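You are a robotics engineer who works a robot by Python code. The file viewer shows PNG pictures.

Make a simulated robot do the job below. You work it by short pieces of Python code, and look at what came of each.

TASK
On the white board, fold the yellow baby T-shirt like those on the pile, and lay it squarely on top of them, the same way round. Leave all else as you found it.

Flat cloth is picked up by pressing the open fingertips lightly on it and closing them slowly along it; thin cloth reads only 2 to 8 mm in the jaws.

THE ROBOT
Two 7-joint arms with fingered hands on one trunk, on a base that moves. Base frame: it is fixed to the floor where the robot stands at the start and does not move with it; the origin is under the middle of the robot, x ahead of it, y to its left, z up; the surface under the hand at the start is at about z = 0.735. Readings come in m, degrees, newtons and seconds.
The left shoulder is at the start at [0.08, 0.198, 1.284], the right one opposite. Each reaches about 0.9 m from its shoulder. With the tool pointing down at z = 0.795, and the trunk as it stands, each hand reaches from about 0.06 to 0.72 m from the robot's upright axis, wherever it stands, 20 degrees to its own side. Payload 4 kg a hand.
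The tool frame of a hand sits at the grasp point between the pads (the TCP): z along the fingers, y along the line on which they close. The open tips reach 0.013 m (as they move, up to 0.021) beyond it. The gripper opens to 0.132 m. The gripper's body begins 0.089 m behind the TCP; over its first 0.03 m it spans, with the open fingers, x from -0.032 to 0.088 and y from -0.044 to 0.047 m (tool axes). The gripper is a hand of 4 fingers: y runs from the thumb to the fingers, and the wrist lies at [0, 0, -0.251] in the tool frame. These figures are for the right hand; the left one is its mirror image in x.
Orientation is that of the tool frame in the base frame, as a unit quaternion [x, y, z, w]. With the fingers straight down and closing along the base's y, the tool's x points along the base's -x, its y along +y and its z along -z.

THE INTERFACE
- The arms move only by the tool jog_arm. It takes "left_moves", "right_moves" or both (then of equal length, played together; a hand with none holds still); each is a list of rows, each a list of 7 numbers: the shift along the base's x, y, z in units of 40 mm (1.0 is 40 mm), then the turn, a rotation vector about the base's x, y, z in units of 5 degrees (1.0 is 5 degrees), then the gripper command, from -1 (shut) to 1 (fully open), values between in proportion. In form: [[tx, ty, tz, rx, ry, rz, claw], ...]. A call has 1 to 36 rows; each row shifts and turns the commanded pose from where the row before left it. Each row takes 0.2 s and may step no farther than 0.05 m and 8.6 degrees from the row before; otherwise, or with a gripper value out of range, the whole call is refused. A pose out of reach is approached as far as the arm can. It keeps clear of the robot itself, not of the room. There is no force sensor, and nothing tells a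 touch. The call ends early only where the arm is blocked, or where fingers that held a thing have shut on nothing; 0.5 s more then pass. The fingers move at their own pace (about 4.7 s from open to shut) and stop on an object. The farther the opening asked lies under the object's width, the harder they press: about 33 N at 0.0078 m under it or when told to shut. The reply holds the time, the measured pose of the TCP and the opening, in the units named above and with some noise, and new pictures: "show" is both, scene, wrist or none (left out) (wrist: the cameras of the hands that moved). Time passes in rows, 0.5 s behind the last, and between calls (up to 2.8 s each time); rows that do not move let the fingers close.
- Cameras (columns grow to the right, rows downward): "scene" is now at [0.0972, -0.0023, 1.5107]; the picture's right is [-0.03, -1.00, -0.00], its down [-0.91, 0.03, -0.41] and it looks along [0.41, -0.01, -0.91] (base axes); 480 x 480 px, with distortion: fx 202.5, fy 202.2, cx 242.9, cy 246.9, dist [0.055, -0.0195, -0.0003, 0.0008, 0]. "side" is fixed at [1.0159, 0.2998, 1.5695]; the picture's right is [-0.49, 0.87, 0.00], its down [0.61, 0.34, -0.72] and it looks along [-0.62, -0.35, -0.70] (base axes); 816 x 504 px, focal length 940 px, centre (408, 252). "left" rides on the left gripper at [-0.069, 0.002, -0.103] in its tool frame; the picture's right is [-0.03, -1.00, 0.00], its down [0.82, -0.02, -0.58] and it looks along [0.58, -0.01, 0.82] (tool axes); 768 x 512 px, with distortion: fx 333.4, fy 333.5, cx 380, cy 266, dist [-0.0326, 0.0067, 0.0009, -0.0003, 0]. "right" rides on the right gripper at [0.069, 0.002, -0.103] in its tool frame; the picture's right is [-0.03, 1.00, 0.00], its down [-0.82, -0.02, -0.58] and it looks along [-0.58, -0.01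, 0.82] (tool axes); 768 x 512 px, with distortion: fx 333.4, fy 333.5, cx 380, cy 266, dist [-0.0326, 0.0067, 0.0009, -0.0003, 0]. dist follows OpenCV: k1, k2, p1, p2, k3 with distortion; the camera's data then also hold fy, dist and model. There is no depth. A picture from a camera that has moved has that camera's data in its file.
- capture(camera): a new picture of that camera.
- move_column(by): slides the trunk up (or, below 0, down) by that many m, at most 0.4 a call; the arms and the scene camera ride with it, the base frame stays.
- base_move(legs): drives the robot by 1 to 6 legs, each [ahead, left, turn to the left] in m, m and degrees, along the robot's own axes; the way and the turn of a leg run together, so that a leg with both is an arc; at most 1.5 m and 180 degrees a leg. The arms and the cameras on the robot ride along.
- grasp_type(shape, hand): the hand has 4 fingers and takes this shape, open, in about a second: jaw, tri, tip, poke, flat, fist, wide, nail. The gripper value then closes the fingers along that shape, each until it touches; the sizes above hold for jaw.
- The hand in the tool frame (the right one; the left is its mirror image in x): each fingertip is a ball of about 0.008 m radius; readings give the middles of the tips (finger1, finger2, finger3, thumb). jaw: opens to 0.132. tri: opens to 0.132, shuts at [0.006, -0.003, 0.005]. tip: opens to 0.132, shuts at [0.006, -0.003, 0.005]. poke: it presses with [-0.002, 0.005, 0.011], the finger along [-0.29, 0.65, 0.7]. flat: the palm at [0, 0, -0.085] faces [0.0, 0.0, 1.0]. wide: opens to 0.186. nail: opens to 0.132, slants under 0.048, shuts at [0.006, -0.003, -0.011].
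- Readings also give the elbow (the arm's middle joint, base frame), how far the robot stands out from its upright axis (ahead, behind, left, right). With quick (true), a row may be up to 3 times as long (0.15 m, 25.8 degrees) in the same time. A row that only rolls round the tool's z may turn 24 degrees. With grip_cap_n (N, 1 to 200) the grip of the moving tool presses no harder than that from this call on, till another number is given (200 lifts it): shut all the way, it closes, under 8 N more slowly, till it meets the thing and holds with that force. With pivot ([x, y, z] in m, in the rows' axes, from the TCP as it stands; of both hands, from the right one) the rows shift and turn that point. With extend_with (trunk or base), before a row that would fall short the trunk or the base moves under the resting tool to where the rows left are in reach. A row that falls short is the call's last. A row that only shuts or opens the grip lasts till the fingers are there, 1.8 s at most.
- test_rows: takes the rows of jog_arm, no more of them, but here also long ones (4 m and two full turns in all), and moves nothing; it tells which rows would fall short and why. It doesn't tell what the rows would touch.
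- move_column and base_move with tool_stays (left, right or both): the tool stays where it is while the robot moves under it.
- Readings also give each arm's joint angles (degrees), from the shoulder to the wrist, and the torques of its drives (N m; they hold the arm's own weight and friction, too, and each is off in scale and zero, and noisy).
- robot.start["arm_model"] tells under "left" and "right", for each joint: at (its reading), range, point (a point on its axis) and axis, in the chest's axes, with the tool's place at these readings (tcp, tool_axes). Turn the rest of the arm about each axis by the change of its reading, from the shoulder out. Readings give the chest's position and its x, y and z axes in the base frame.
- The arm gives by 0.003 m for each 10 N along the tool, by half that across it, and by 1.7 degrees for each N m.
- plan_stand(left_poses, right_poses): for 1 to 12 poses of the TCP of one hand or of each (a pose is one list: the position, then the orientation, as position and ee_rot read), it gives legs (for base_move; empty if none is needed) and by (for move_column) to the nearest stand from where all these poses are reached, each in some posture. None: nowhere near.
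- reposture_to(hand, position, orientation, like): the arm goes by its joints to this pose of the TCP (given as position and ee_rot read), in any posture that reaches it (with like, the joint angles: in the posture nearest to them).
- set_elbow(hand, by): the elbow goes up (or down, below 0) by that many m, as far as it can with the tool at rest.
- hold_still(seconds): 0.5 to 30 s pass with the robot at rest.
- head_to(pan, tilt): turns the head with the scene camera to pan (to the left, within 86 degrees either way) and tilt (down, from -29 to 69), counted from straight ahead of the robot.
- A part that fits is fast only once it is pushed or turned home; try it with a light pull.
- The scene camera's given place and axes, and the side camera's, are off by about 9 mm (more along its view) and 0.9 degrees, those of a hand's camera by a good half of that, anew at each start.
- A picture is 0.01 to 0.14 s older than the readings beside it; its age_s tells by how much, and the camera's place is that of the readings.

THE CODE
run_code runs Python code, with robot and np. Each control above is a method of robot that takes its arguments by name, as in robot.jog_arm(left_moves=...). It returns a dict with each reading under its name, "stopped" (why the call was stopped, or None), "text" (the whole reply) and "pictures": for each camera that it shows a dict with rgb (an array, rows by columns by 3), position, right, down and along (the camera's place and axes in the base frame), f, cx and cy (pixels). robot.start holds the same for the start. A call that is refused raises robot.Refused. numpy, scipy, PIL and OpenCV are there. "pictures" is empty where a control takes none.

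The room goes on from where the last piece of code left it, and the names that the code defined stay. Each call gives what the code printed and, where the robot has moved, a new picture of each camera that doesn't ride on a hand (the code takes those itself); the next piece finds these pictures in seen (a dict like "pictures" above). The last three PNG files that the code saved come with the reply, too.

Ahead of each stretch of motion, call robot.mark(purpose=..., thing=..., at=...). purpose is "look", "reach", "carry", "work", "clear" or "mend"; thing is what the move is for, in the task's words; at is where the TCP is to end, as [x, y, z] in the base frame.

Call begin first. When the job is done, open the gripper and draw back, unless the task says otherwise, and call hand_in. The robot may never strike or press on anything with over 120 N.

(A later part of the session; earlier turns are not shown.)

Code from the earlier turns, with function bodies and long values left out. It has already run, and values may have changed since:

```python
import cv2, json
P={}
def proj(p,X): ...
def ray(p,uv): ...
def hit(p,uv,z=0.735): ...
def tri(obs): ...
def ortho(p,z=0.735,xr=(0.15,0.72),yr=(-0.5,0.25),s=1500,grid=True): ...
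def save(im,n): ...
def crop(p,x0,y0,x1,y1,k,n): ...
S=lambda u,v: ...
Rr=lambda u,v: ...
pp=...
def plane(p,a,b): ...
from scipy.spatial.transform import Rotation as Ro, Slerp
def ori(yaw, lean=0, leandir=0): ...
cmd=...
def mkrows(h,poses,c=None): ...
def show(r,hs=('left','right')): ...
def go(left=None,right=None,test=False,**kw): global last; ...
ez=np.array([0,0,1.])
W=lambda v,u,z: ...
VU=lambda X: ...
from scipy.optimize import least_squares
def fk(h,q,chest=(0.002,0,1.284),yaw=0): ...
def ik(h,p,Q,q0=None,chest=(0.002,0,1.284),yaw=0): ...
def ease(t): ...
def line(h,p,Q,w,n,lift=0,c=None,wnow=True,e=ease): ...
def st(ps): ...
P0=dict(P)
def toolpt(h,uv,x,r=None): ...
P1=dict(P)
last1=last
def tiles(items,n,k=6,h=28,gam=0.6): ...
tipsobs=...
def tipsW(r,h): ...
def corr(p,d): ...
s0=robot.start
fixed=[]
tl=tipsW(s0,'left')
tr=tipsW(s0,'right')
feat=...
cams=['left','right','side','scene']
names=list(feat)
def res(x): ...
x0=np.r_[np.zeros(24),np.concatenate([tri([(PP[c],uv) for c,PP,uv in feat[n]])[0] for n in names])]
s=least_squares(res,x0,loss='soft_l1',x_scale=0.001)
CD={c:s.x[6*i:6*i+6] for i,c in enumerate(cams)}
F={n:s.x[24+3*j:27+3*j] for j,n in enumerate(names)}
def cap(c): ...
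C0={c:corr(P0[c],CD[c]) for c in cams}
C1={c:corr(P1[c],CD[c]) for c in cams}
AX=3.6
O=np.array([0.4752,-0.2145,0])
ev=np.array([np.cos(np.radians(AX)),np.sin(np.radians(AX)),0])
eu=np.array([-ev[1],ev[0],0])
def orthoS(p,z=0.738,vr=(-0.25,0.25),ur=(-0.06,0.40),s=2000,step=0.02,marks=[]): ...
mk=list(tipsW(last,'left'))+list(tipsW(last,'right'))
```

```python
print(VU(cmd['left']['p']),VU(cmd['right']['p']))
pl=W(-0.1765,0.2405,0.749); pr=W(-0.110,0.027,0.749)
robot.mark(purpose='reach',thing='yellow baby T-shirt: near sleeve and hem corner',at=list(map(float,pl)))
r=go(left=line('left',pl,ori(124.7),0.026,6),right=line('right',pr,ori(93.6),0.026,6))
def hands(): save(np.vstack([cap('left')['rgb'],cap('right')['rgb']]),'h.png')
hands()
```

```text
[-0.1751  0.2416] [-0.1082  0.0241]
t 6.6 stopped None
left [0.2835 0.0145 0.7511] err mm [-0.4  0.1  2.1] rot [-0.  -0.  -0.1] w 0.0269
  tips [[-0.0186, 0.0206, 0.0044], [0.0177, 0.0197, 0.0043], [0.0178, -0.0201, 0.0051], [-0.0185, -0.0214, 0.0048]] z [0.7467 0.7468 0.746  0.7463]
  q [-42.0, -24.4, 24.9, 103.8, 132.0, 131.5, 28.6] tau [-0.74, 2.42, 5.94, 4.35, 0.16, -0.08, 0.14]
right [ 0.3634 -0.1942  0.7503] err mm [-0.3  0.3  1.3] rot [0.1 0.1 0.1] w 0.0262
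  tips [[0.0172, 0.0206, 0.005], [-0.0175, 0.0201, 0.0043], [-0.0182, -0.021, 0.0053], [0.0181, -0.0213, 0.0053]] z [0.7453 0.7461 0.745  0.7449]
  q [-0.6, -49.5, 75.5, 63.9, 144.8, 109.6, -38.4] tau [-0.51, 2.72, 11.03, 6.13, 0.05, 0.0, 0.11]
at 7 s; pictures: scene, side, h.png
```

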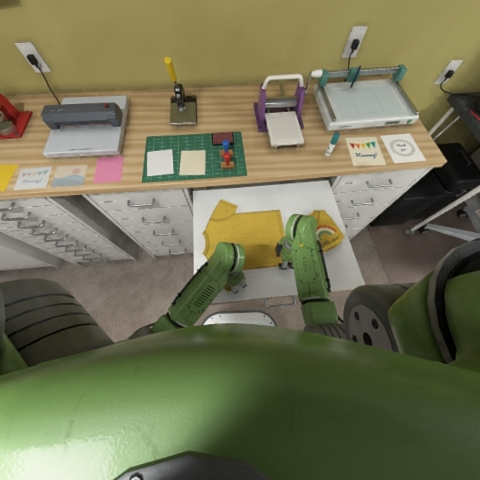

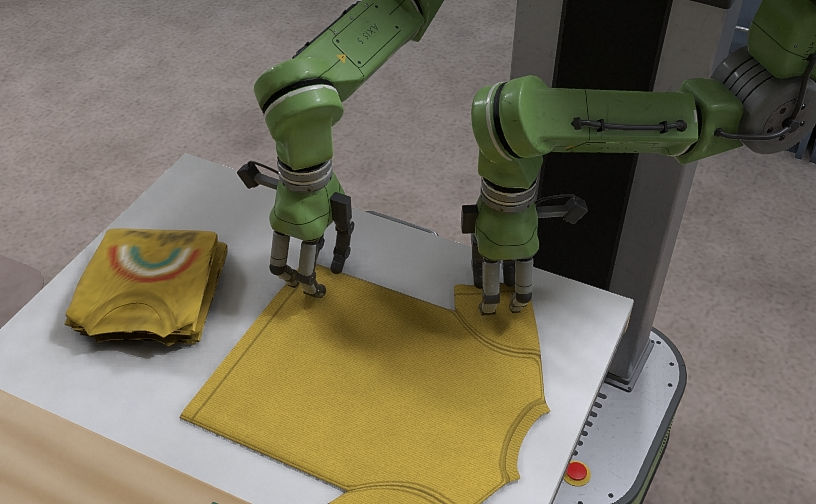

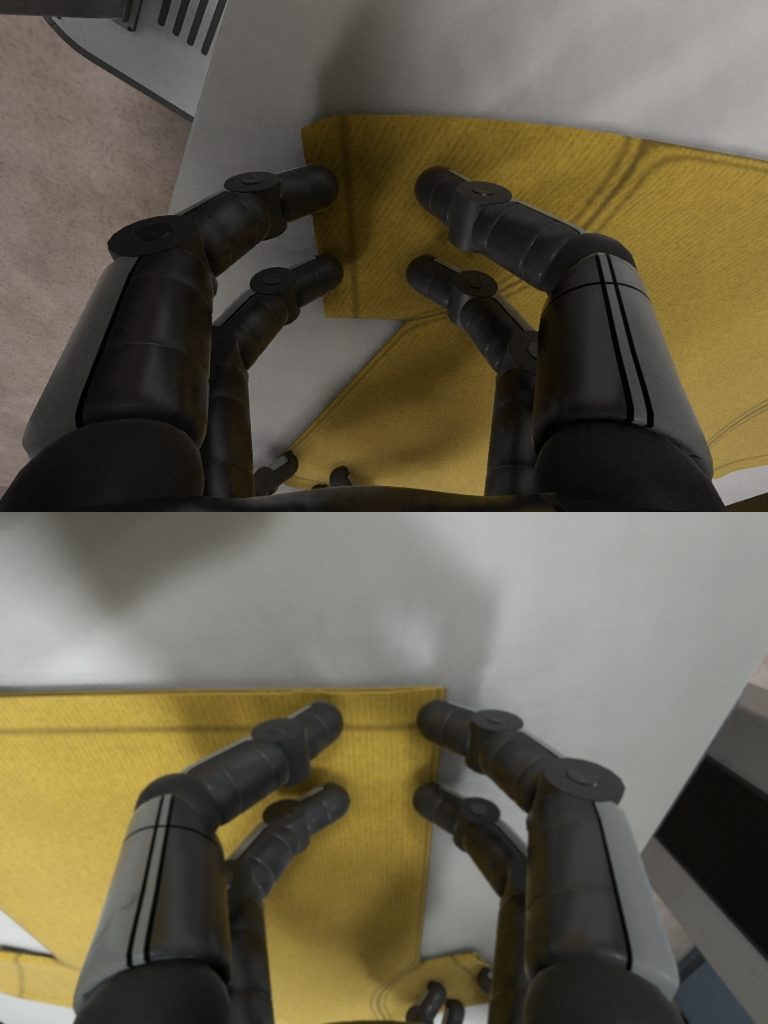

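```python
def pinch(h,n_in,w0,z,n=7,frac=0.5):
    c=cmd[h]; out=[]; p=c['p'].copy(); p[2]=z
    out.append((p.copy(),c['R'],w0))
    for i in range(1,n+1):
        w=w0*(1-i/n); out.append((p+n_in*frac*(w0-max(w,0.004)),c['R'],w))
    out.append(out[-1]); return out
dirv=lambda a:np.array([np.cos(np.radians(a)),np.sin(np.radians(a)),0])
L=pinch('left',dirv(34.7),0.026,0.7478); Rt=pinch('right',ev,0.026,0.7475)
robot.mark(purpose='work',thing='yellow baby T-shirt: pinch near sleeve and hem corner',at=list(map(float,L[-1][0])))
r=go(left=L,right=Rt); hands()
```

```text
t 8.8 stopped None
left [0.2921 0.0208 0.7486] err mm [-0.9  0.1  0.8] rot [-0.  -0.  -0.1] w 0.0139
  tips [[-0.0187, 0.0057, 0.0003], [0.0179, 0.007, 0.0019], [0.0184, -0.0087, 0.002], [-0.0189, -0.009, 0.0014]] z [0.7483 0.7467 0.7466 0.7472]
  q [-39.9, -23.9, 24.8, 103.1, 132.4, 130.9, 26.9] tau [0.2, 3.24, 6.65, 5.03, -0.08, -0.05, 0.08]
right [ 0.3739 -0.1939  0.7478] err mm [-0.8 -0.1  0.3] rot [0.1 0.1 0.1] w 0.0133
  tips [[0.0177, 0.0056, 0.002], [-0.0181, 0.0065, 0.0023], [-0.0179, -0.008, 0.0006], [0.0179, -0.0092, 0.0021]] z [0.7458 0.7455 0.7472 0.7457]
  q [-0.6, -46.6, 74.7, 61.8, 144.8, 109.6, -38.3] tau [-0.62, 2.91, 11.75, 6.87, -0.19, -0.09, 0.09]
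at 9 s; pictures: scene, side, h.png
```

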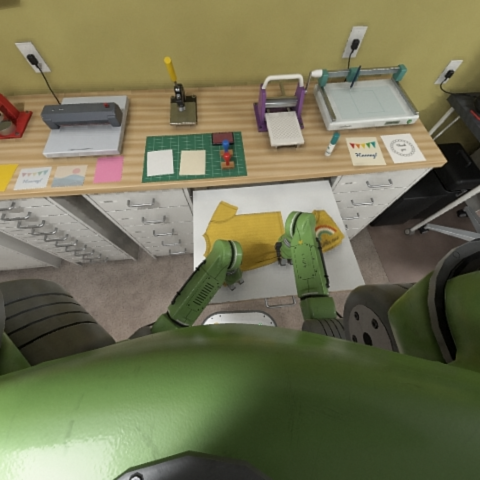

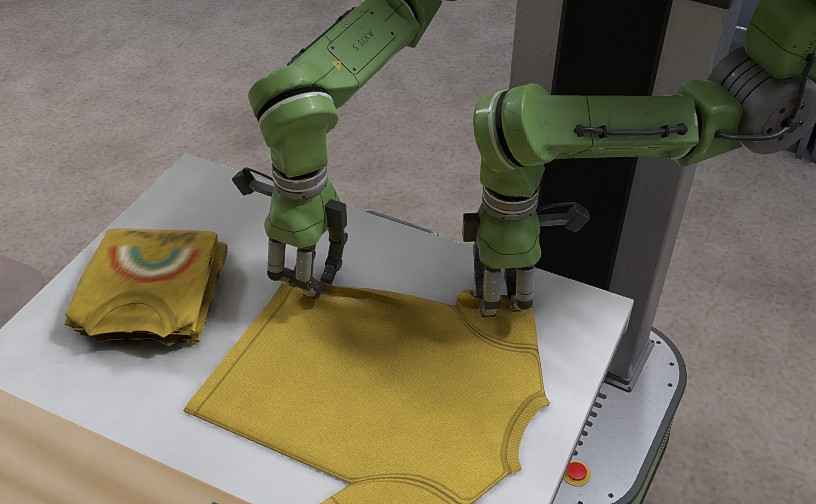

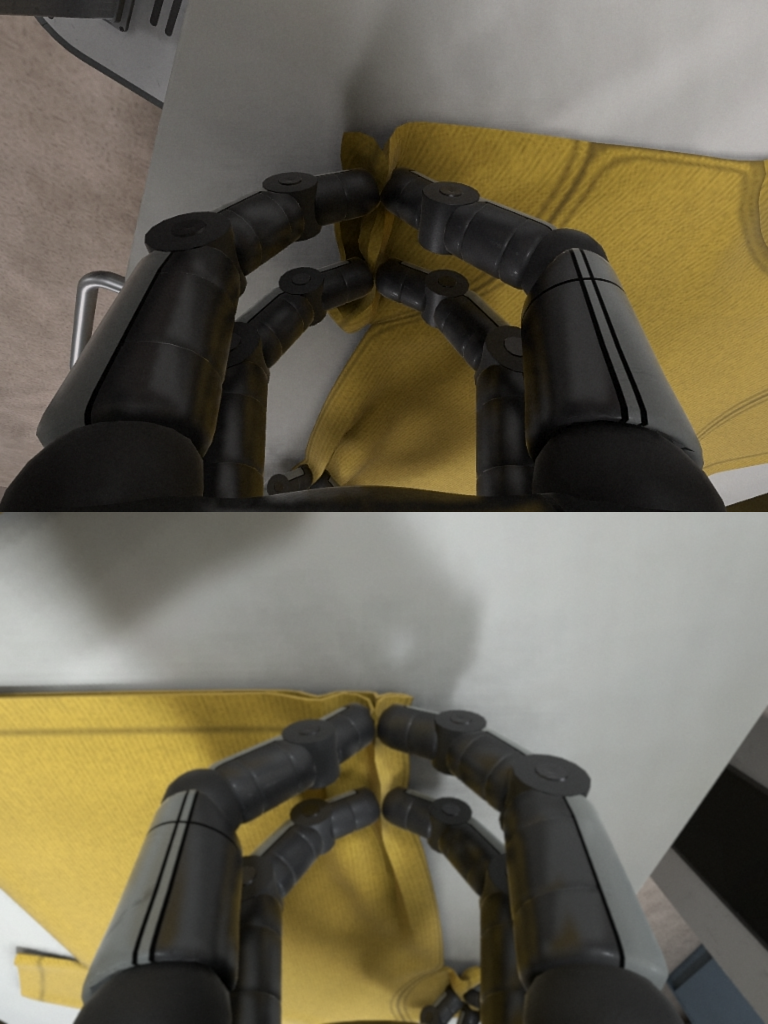

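```python
cap('side');cap('scene')
mk=list(tipsW(last,'left'))+list(tipsW(last,'right'))
save(orthoS(P['side'],marks=mk),'a.png'); crop(P['left'],300,100,480,350,4,'b.png'); crop(P['right'],280,150,480,400,4,'c.png')
print(VU(last['left_position']),VU(last['right_position']))
```

```text
[-0.168   0.2463] [-0.0998  0.0269]
at 9 s; pictures: a.png, b.png, c.png
```

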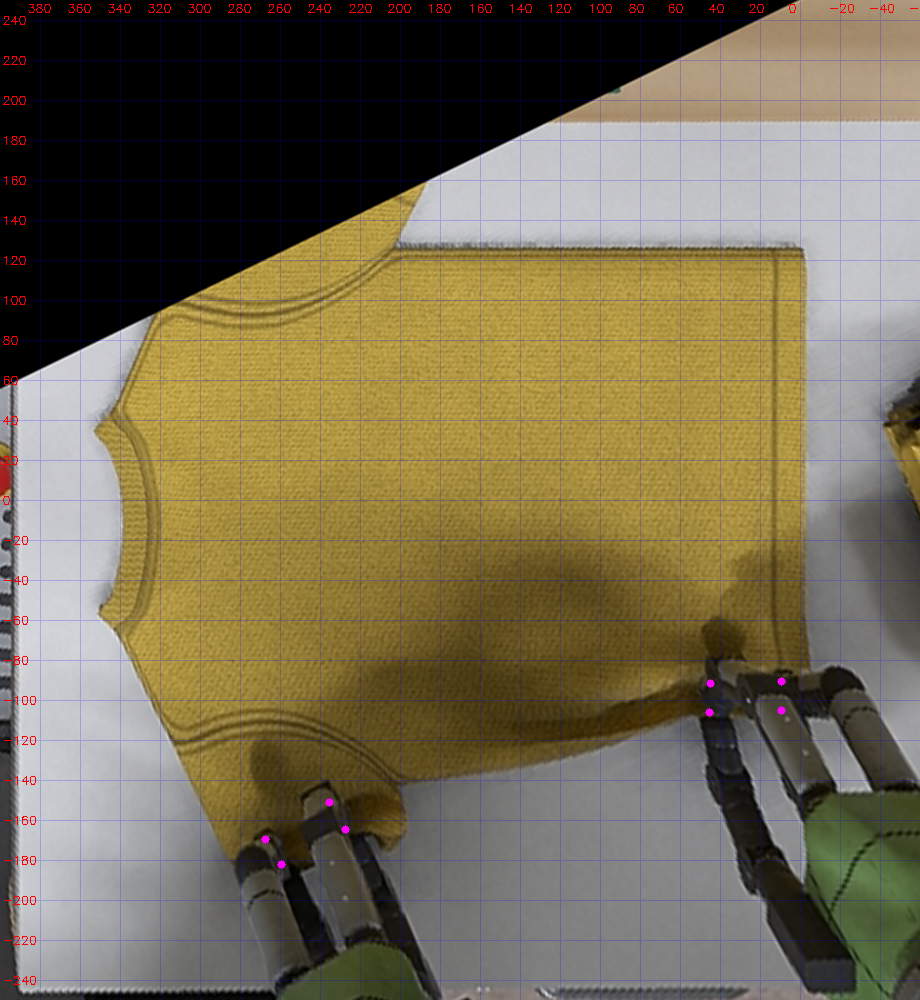

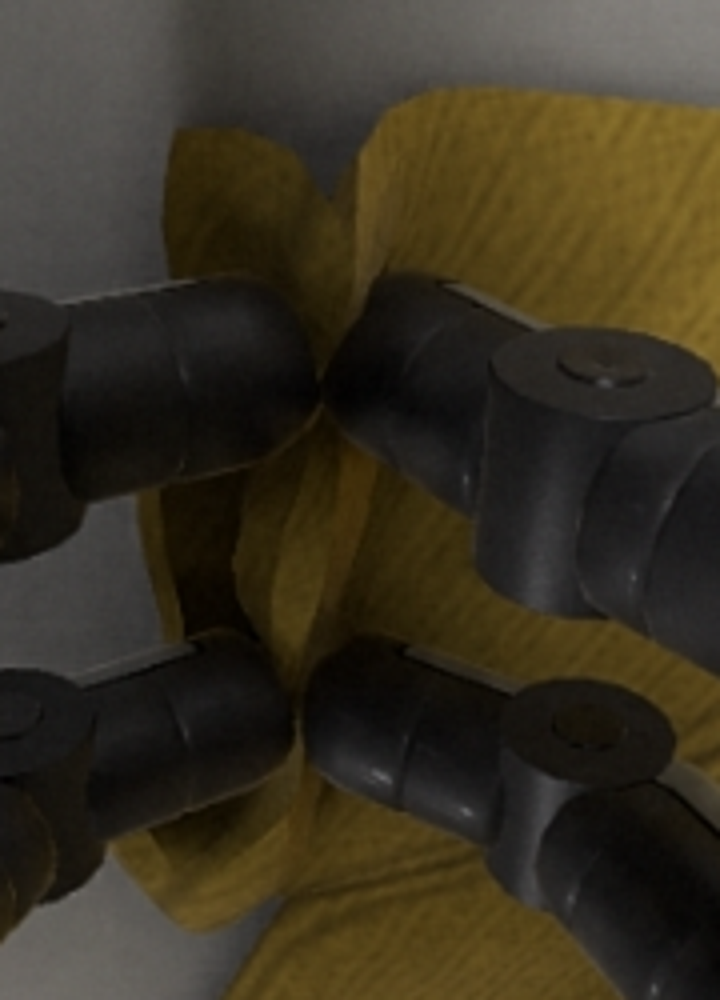

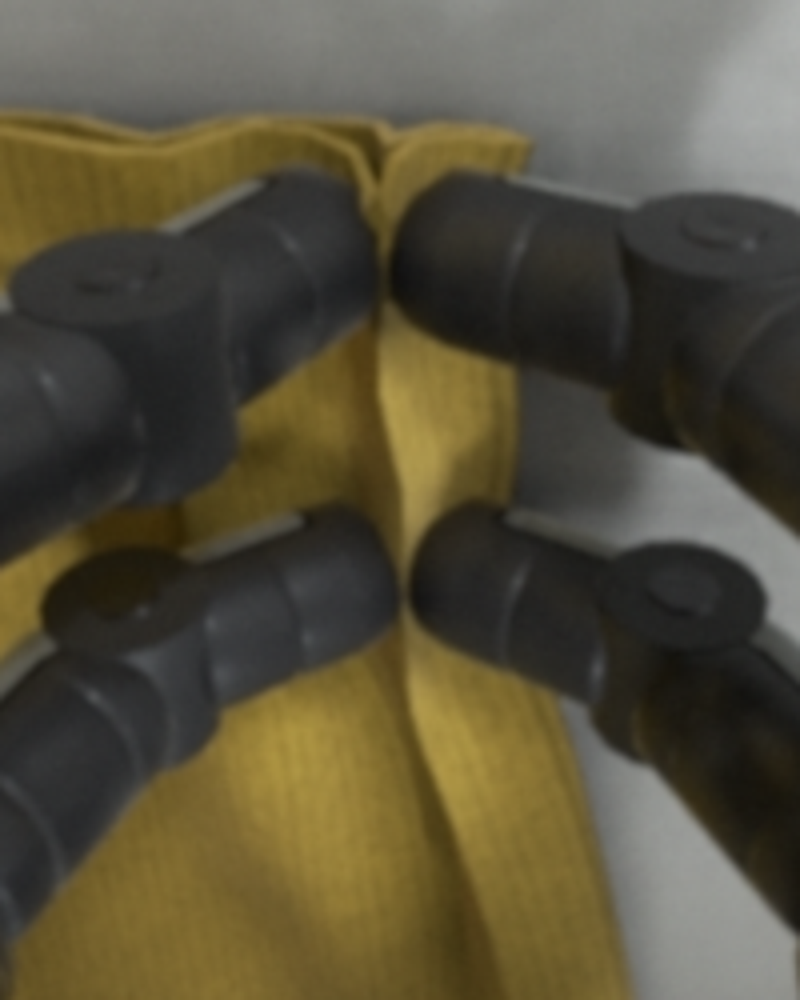

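```python
def arc(h,p1,hgt,yaw0,yaw1,lean1,leandir,n,lean0=0,s_lean=0.25):
    p0=cmd[h]['p']; out=[]
    for i in range(1,n+1):
        t=i/n; t=0.5*t+0.5*ease(t); th=np.pi*t; s=0.5-0.5*np.cos(th)
        p=p0+(p1-p0)*s+ez*hgt*np.sin(th)
        l=lean0+(lean1-lean0)*ease(np.clip((t-s_lean)/(1-s_lean),0,1))
        out.append((p,ori(yaw0+(yaw1-yaw0)*ease(t),l,leandir),0))
    return out
L=arc('left',W(0.011,0.241,0.758),0.066,124.7,62.5,30,-27.5,18)
Rt=arc('right',W(-0.057,0.025,0.760),0.016,93.6,93.6,40,3.6,18)
go(left=L,right=Rt,test=True)
robot.mark(purpose='work',thing='yellow baby T-shirt: fold near side in',at=list(map(float,L[-1][0])))
r=go(left=L,right=Rt); hands(); cap('side'); save(orthoS(P['side'],z=0.741),'a.png')
```

```text
every row is in reach
left fingertips at the last pose, as now bent (base frame): [[0.473, 0.046, 0.761], [0.455, 0.014, 0.76], [0.466, 0.008, 0.753], [0.484, 0.041, 0.752]]
right fingertips at the last pose, as now bent (base frame): [[0.412, -0.211, 0.764], [0.408, -0.176, 0.764], [0.42, -0.175, 0.755], [0.423, -0.211, 0.753]]
t 13.7 stopped None
left [0.4692 0.0266 0.7585] err mm [-1.8 -0.1  0.5] rot [-0.2 -0.1 -0.2] w 0.0139
  tips [[-0.0187, 0.0057, 0.0003], [0.0179, 0.007, 0.0019], [0.0182, -0.007, 0.0021], [-0.0197, -0.0094, 0.0022]] z [0.761  0.7604 0.7532 0.7519]
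  q [-24.6, 35.8, 20.5, 20.7, 127.4, 136.0, -54.1] tau [-0.3, 12.37, 10.06, 4.34, 0.07, 0.12, 0.1]
right [ 0.4166 -0.1929  0.7601] err mm [-0.1  0.2  0.1] rot [ 0.1  0.1 -0. ] w 0.0129
  tips [[0.0177, 0.0056, 0.002], [-0.0175, 0.0081, 0.0025], [-0.0175, -0.0057, 0.0009], [0.0179, -0.0092, 0.0021]] z [0.7621 0.7634 0.7558 0.7525]
  q [-1.7, 17.2, 49.7, 4.2, 121.8, 144.1, -59.0] tau [-0.66, 16.58, 12.9, 5.44, -0.14, 0.42, 0.08]
at 14 s; pictures: scene, side, h.png, a.png
```

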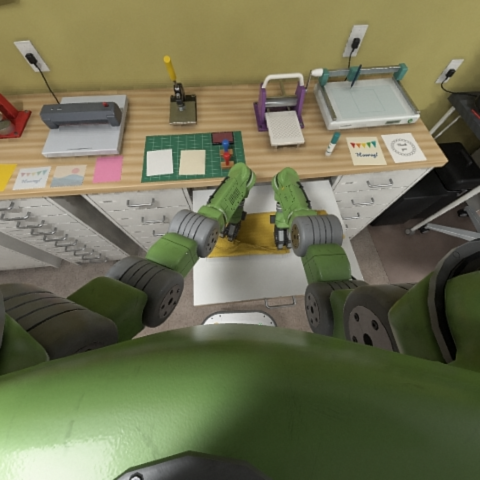

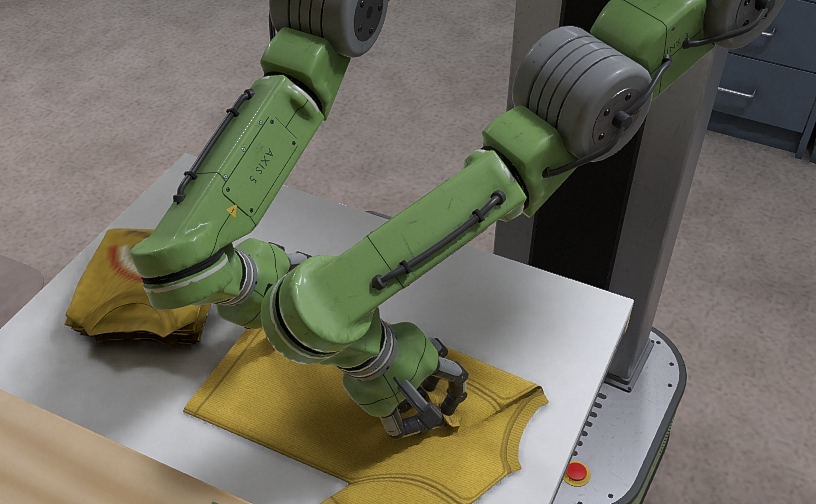

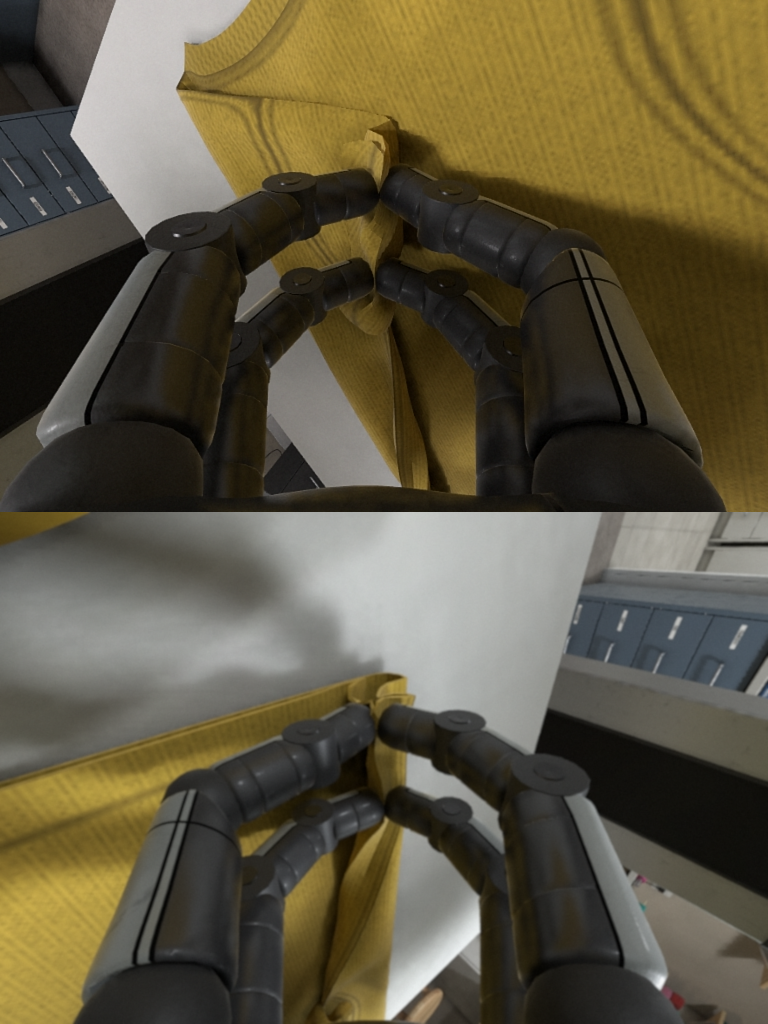

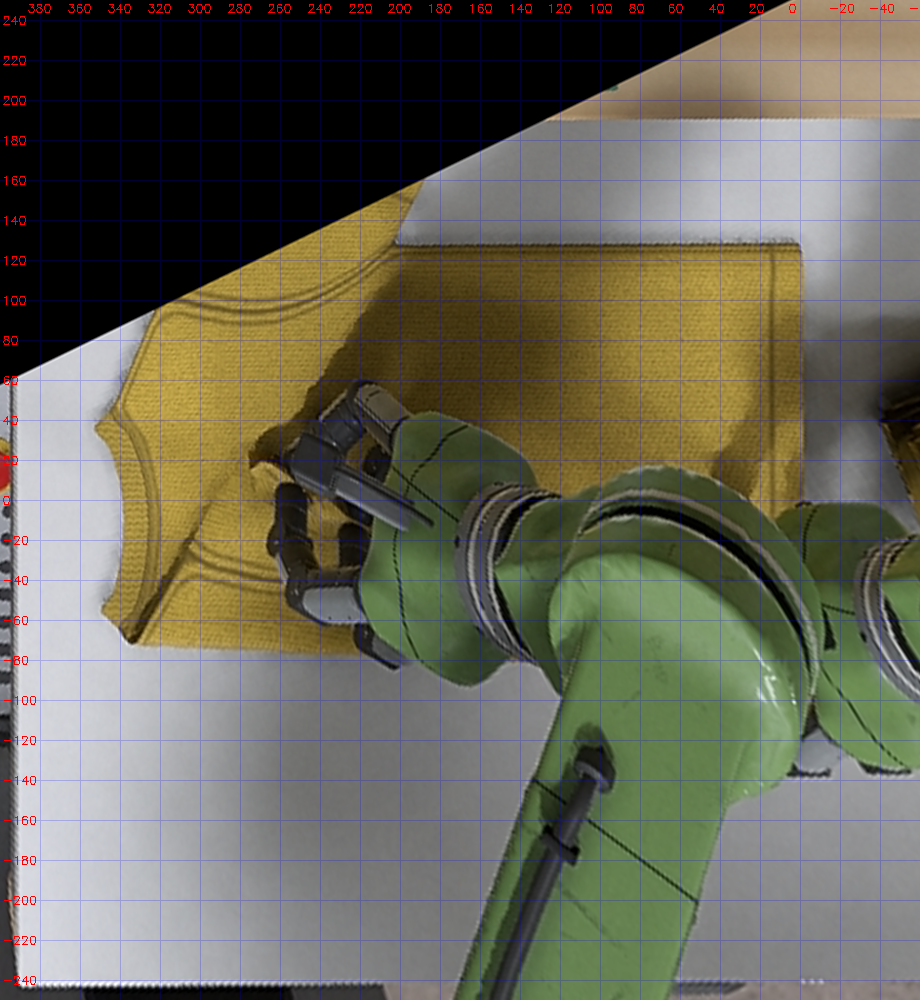

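```python
cap('scene')
kw=dict(z=0.741,vr=(-0.13,0.07),s=2400)
save(np.vstack([orthoS(P[c],**kw) for c in ['left','right']]),'a.png'); save(orthoS(P['scene'],**kw),'b.png'); crop(P['right'],280,130,480,400,4,'c.png')
```

```text
at 14 s; pictures: a.png, b.png, c.png
```

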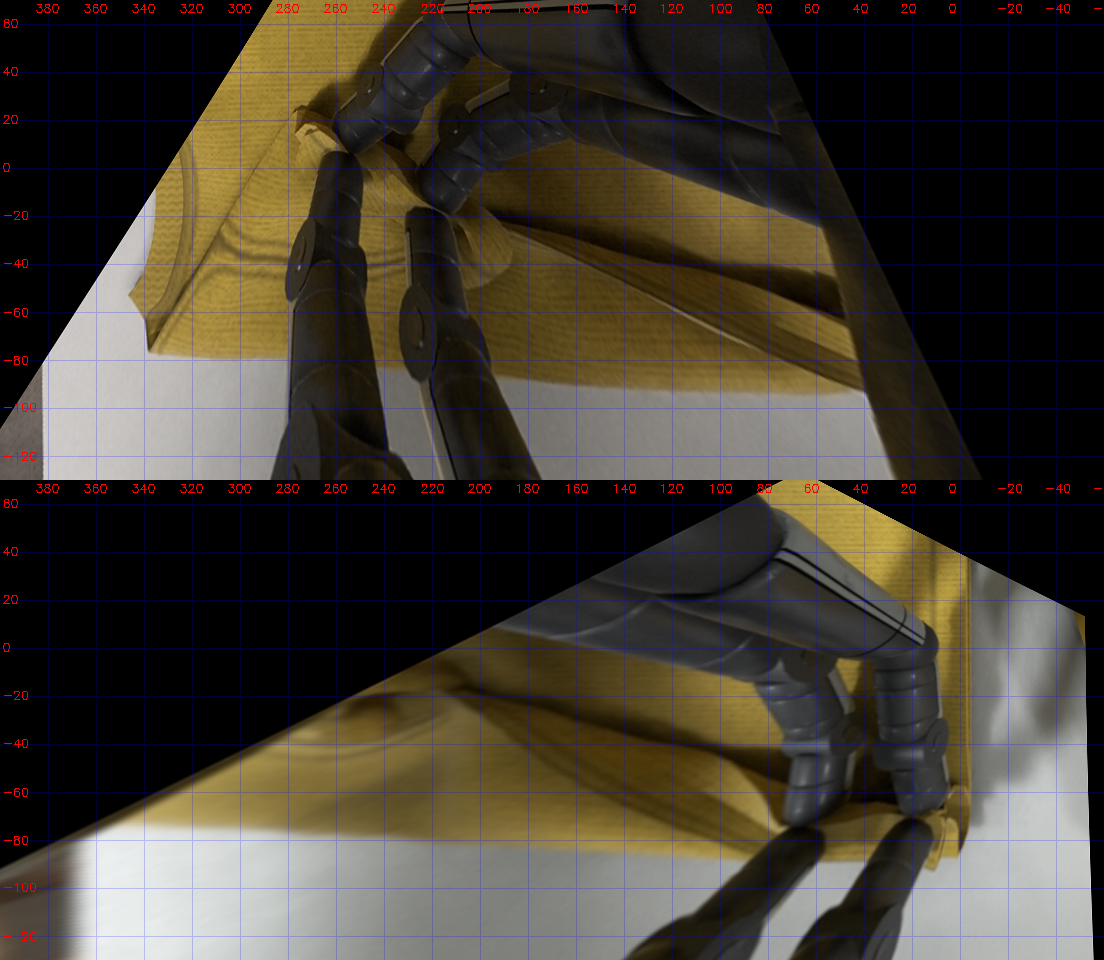

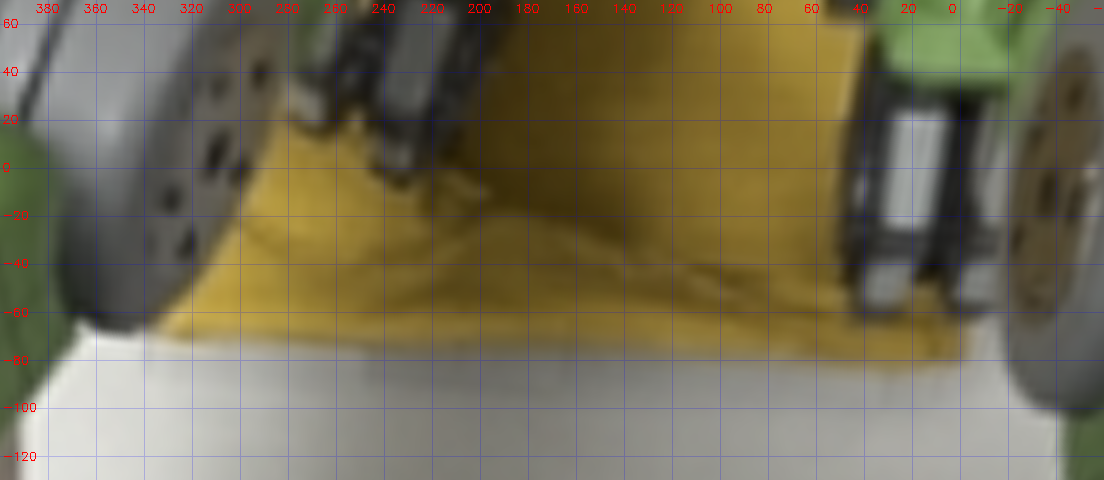

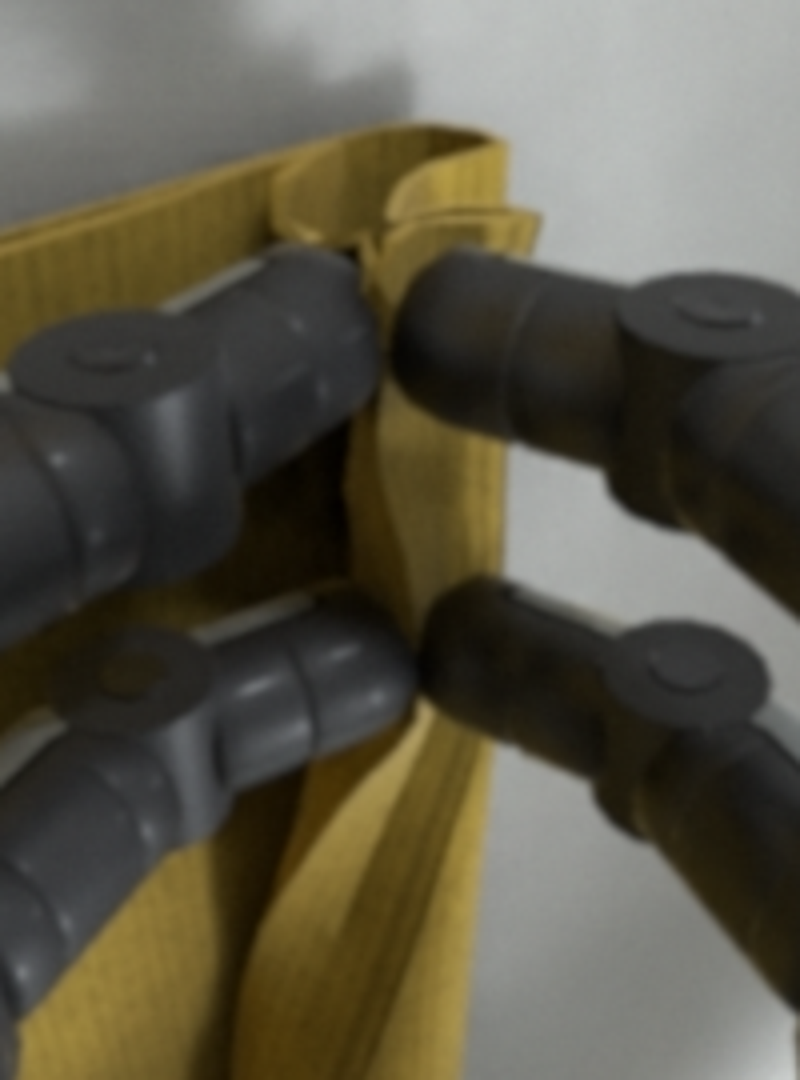

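```python
def seq(h,items):
    out=[];c=cmd[h]
    for it in items:
        p,Q,w,n=it[:4]; kw=it[4] if len(it)>4 else {}
        out+=line(h,p,Q,w,n,c=c,**kw); c=st(out)
    return out
lin=dict(e=lambda t:t)
pl=W(-0.004,0.241,0.758); d=dirv(-27.5)
L=seq('left',[(pl,ori(62.5,30,-27.5),0,3),(pl+ez*0.002,ori(62.5,25,-27.5),0.016,3),(pl+d*0.055+ez*0.002,ori(62.5,0,-27.5),0.016,7,lin),(W(0.10,0.235,0.80),ori(62.5),0.026,5)])
pr=W(-0.055,0.025,0.760)
Rt=seq('right',[(pr,ori(93.6,40,3.6),0,3),(pr+ez*0.002+ev*0.002,ori(93.6,35,3.6),0.016,3),(W(0.008,0.025,0.760),ori(93.6,0,3.6),0.016,7,lin),(W(0.06,0.025,0.80),ori(93.6),0.026,5)])
robot.mark(purpose='clear',thing='yellow baby T-shirt: let go of the near side and brush it flat',at=list(map(float,L[-1][0])))
r=go(left=L,right=Rt); hands(); cap('side'); save(orthoS(P['side'],z=0.741),'a.png')
```

```text
t 18.9 stopped None
left [0.5588 0.0273 0.8005] err mm [-1.4  1.   0.5] rot [ 0.5  0.1 -0.1] w 0.0248
  tips [[-0.0179, 0.0216, 0.0053], [0.0173, 0.0219, 0.0055], [0.0171, -0.0215, 0.006], [-0.0193, -0.021, 0.006]] z [0.7954 0.795  0.7943 0.7945]
  q [-19.8, 14.2, 40.4, 43.1, 138.2, 121.1, -49.4] tau [-0.54, 10.62, 11.26, 5.4, 0.0, 0.05, 0.02]
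right [ 0.5328 -0.1861  0.8008] err mm [-0.7 -0.3  0.8] rot [0.2 0.1 0.1] w 0.0245
  tips [[0.0181, 0.0212, 0.0059], [-0.0177, 0.0221, 0.0057], [-0.0184, -0.0215, 0.0058], [0.0177, -0.0204, 0.0042]] z [0.7948 0.7952 0.7951 0.7965]
  q [-1.4, -3.4, 54.9, 48.9, 136.3, 124.9, -46.1] tau [-0.68, 13.16, 14.05, 7.13, -0.1, 0.03, 0.05]
at 19 s; pictures: scene, side, h.png, a.png
```

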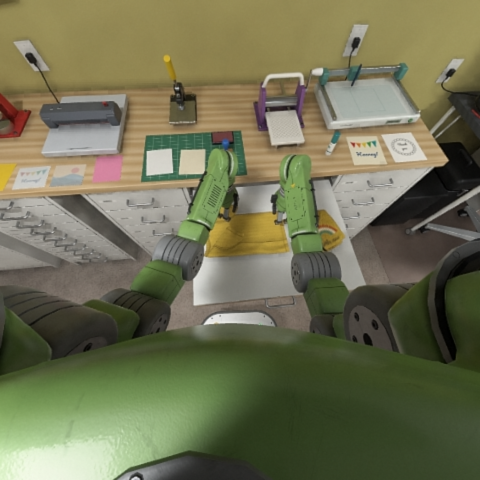

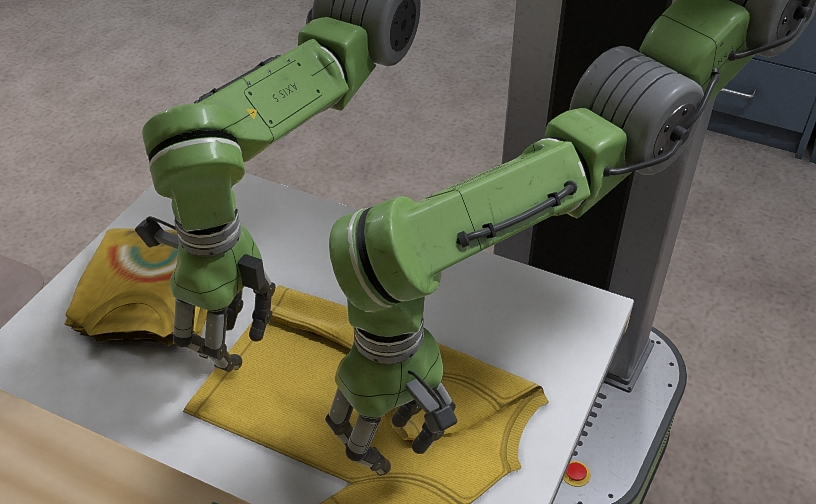

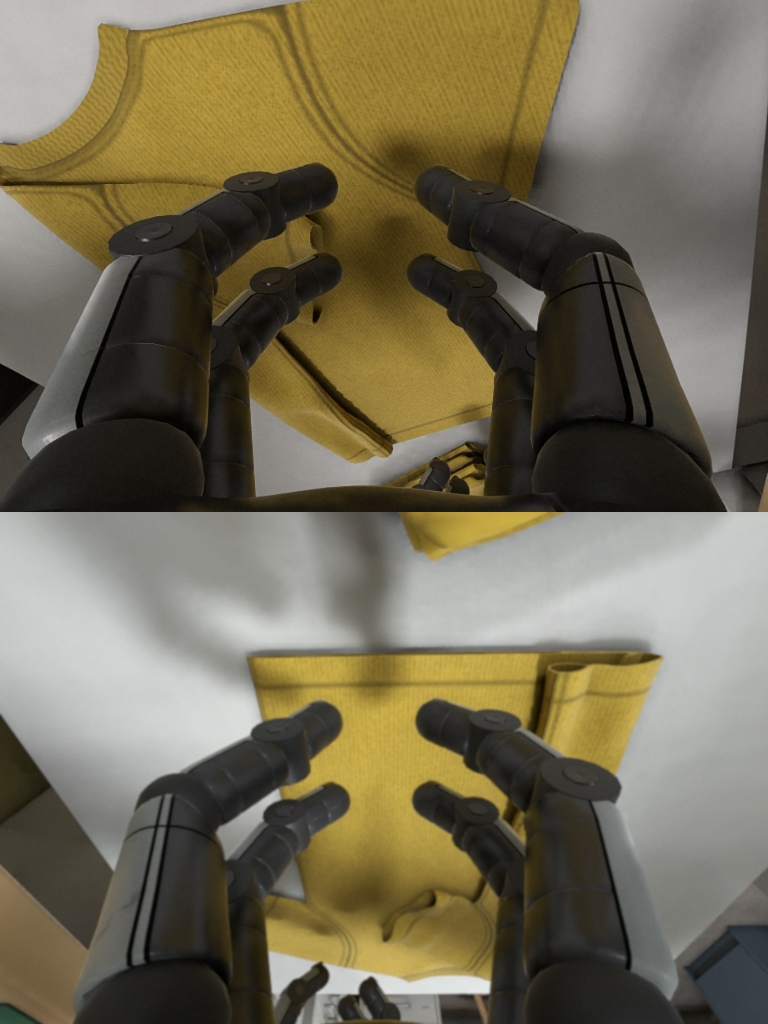

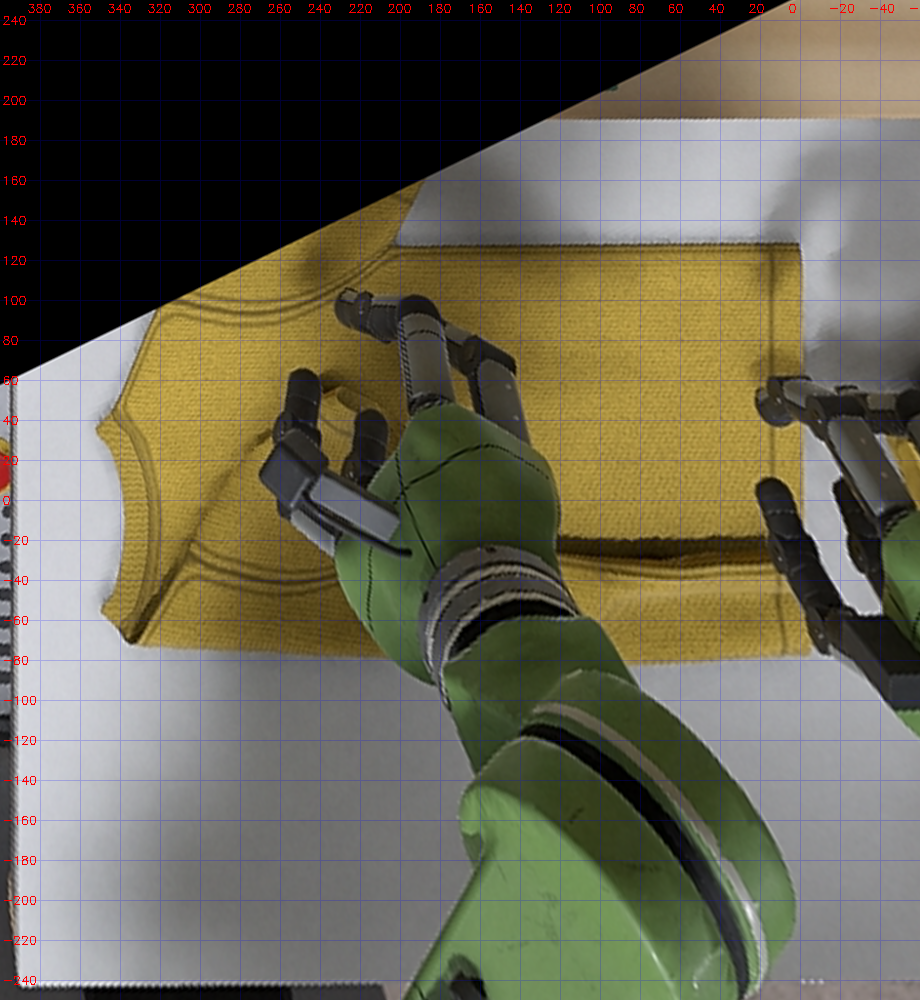

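```python
cap('scene')
crop(P['right'],500,120,680,260,6,'a.png'); crop(P['right'],340,330,540,490,5,'b.png'); save(orthoS(P['scene'],z=0.741),'c.png')
```

```text
at 19 s; pictures: a.png, b.png, c.png
```

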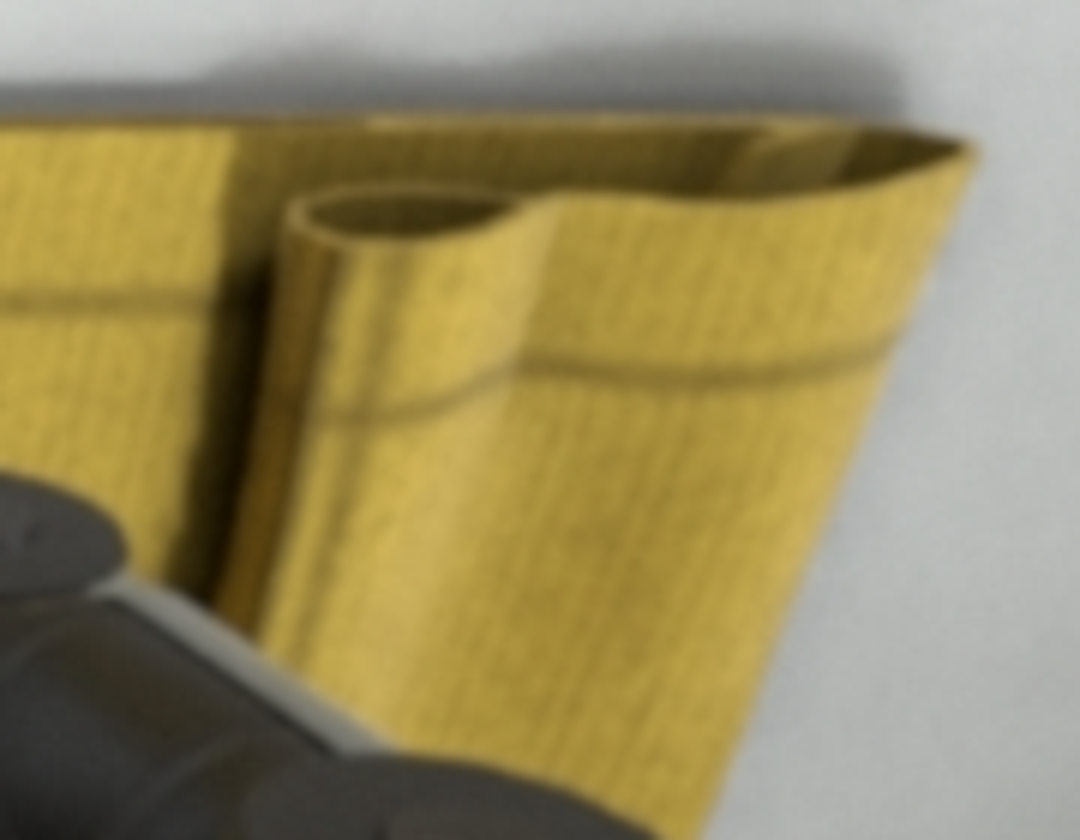

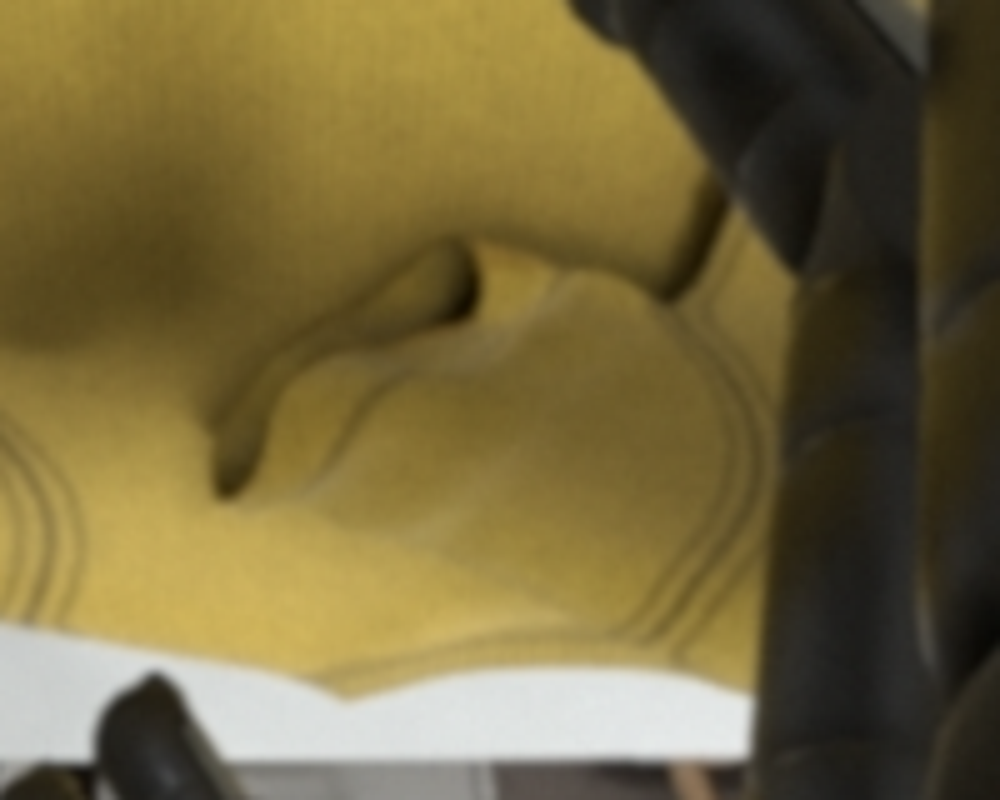

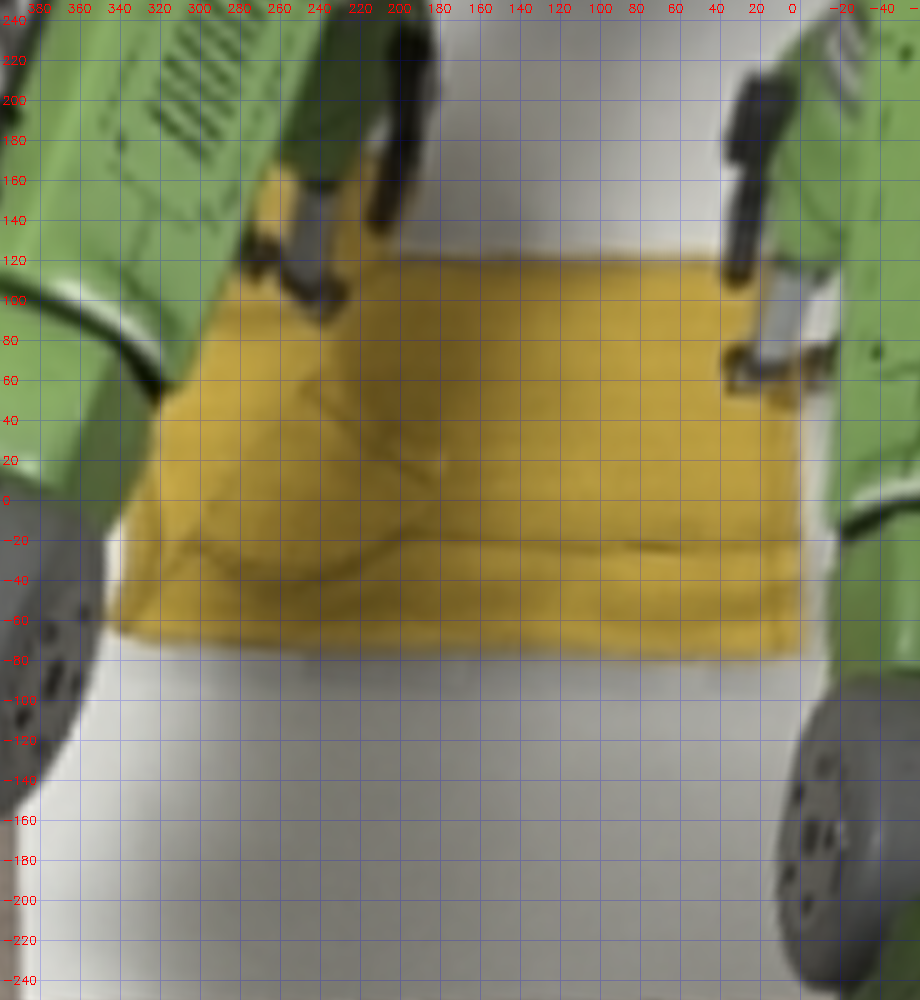

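```python
def bez(h,ctrl,Q,w,n,c=None,e=ease,wnow=True):
    c=c or cmd[h]; pts=[c['p']]+[np.array(x) for x in ctrl]; sl=Slerp([0,1],Ro.concatenate([c['R'],Q])); out=[]
    for i in range(1,n+1):
        s=float(np.clip(e(i/n),0,1)); q=pts
        while len(q)>1: q=[a+(b-a)*s for a,b in zip(q[:-1],q[1:])]
        out.append((q[0],sl(s),w if wnow else c['w']+(w-c['w'])*i/n))
    return out
print(VU(hit(P['left'],(577,5),0.739)),VU(hit(P['left'],(531,195),0.739)),VU(hit(P['right'],(248,143),0.738)))
pl=W(0.1675,0.240,0.760); pr=W(0.102,0.025,0.760)
L=bez('left',[W(0.12,0.237,0.768),W(0.16,0.24,0.772),pl],ori(62.5),0.026,8); Rt=bez('right',[W(0.08,0.025,0.79),W(0.102,0.025,0.775),pr],ori(93.6),0.026,8)
robot.mark(purpose='reach',thing='yellow baby T-shirt: far sleeve and hem corner',at=list(map(float,pl)))
r=go(left=L,right=Rt); hands(); mk=list(tipsW(last,'left'))+list(tipsW(last,'right'))
kw=dict(z=0.739,vr=(0.04,0.24),s=2400,marks=mk); save(np.vstack([orthoS(P[c],**kw) for c in ['left','right']]),'a.png')
```

```text
[0.2045 0.2597] [0.1656 0.1886] [ 0.1246 -0.0017]
t 21.2 stopped None
left [0.6263 0.0363 0.76  ] err mm [-1.   0.8  0. ] rot [-0.  -0.2 -0.1] w 0.0248
  tips [[-0.0179, 0.0216, 0.0053], [0.0173, 0.0219, 0.0055], [0.0171, -0.0215, 0.006], [-0.0193, -0.021, 0.006]] z [0.7547 0.7544 0.754  0.7541]
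  q [-16.5, 39.8, 15.9, 27.6, 149.3, 99.8, -41.8] tau [-0.1, 12.73, 11.24, 5.08, 0.06, -0.01, 0.08]
right [ 0.5746 -0.1833  0.7605] err mm [-0.8 -0.2  0.5] rot [0.2 0.1 0.1] w 0.0245
  tips [[0.0181, 0.0212, 0.0059], [-0.0177, 0.0221, 0.0057], [-0.0184, -0.0215, 0.0058], [0.0177, -0.0204, 0.0042]] z [0.7545 0.7549 0.7548 0.7562]
  q [-1.6, 10.9, 40.5, 41.0, 143.1, 112.8, -39.1] tau [-0.46, 16.49, 13.89, 6.97, -0.09, 0.01, 0.01]
at 21 s; pictures: scene, side, h.png, a.png
```

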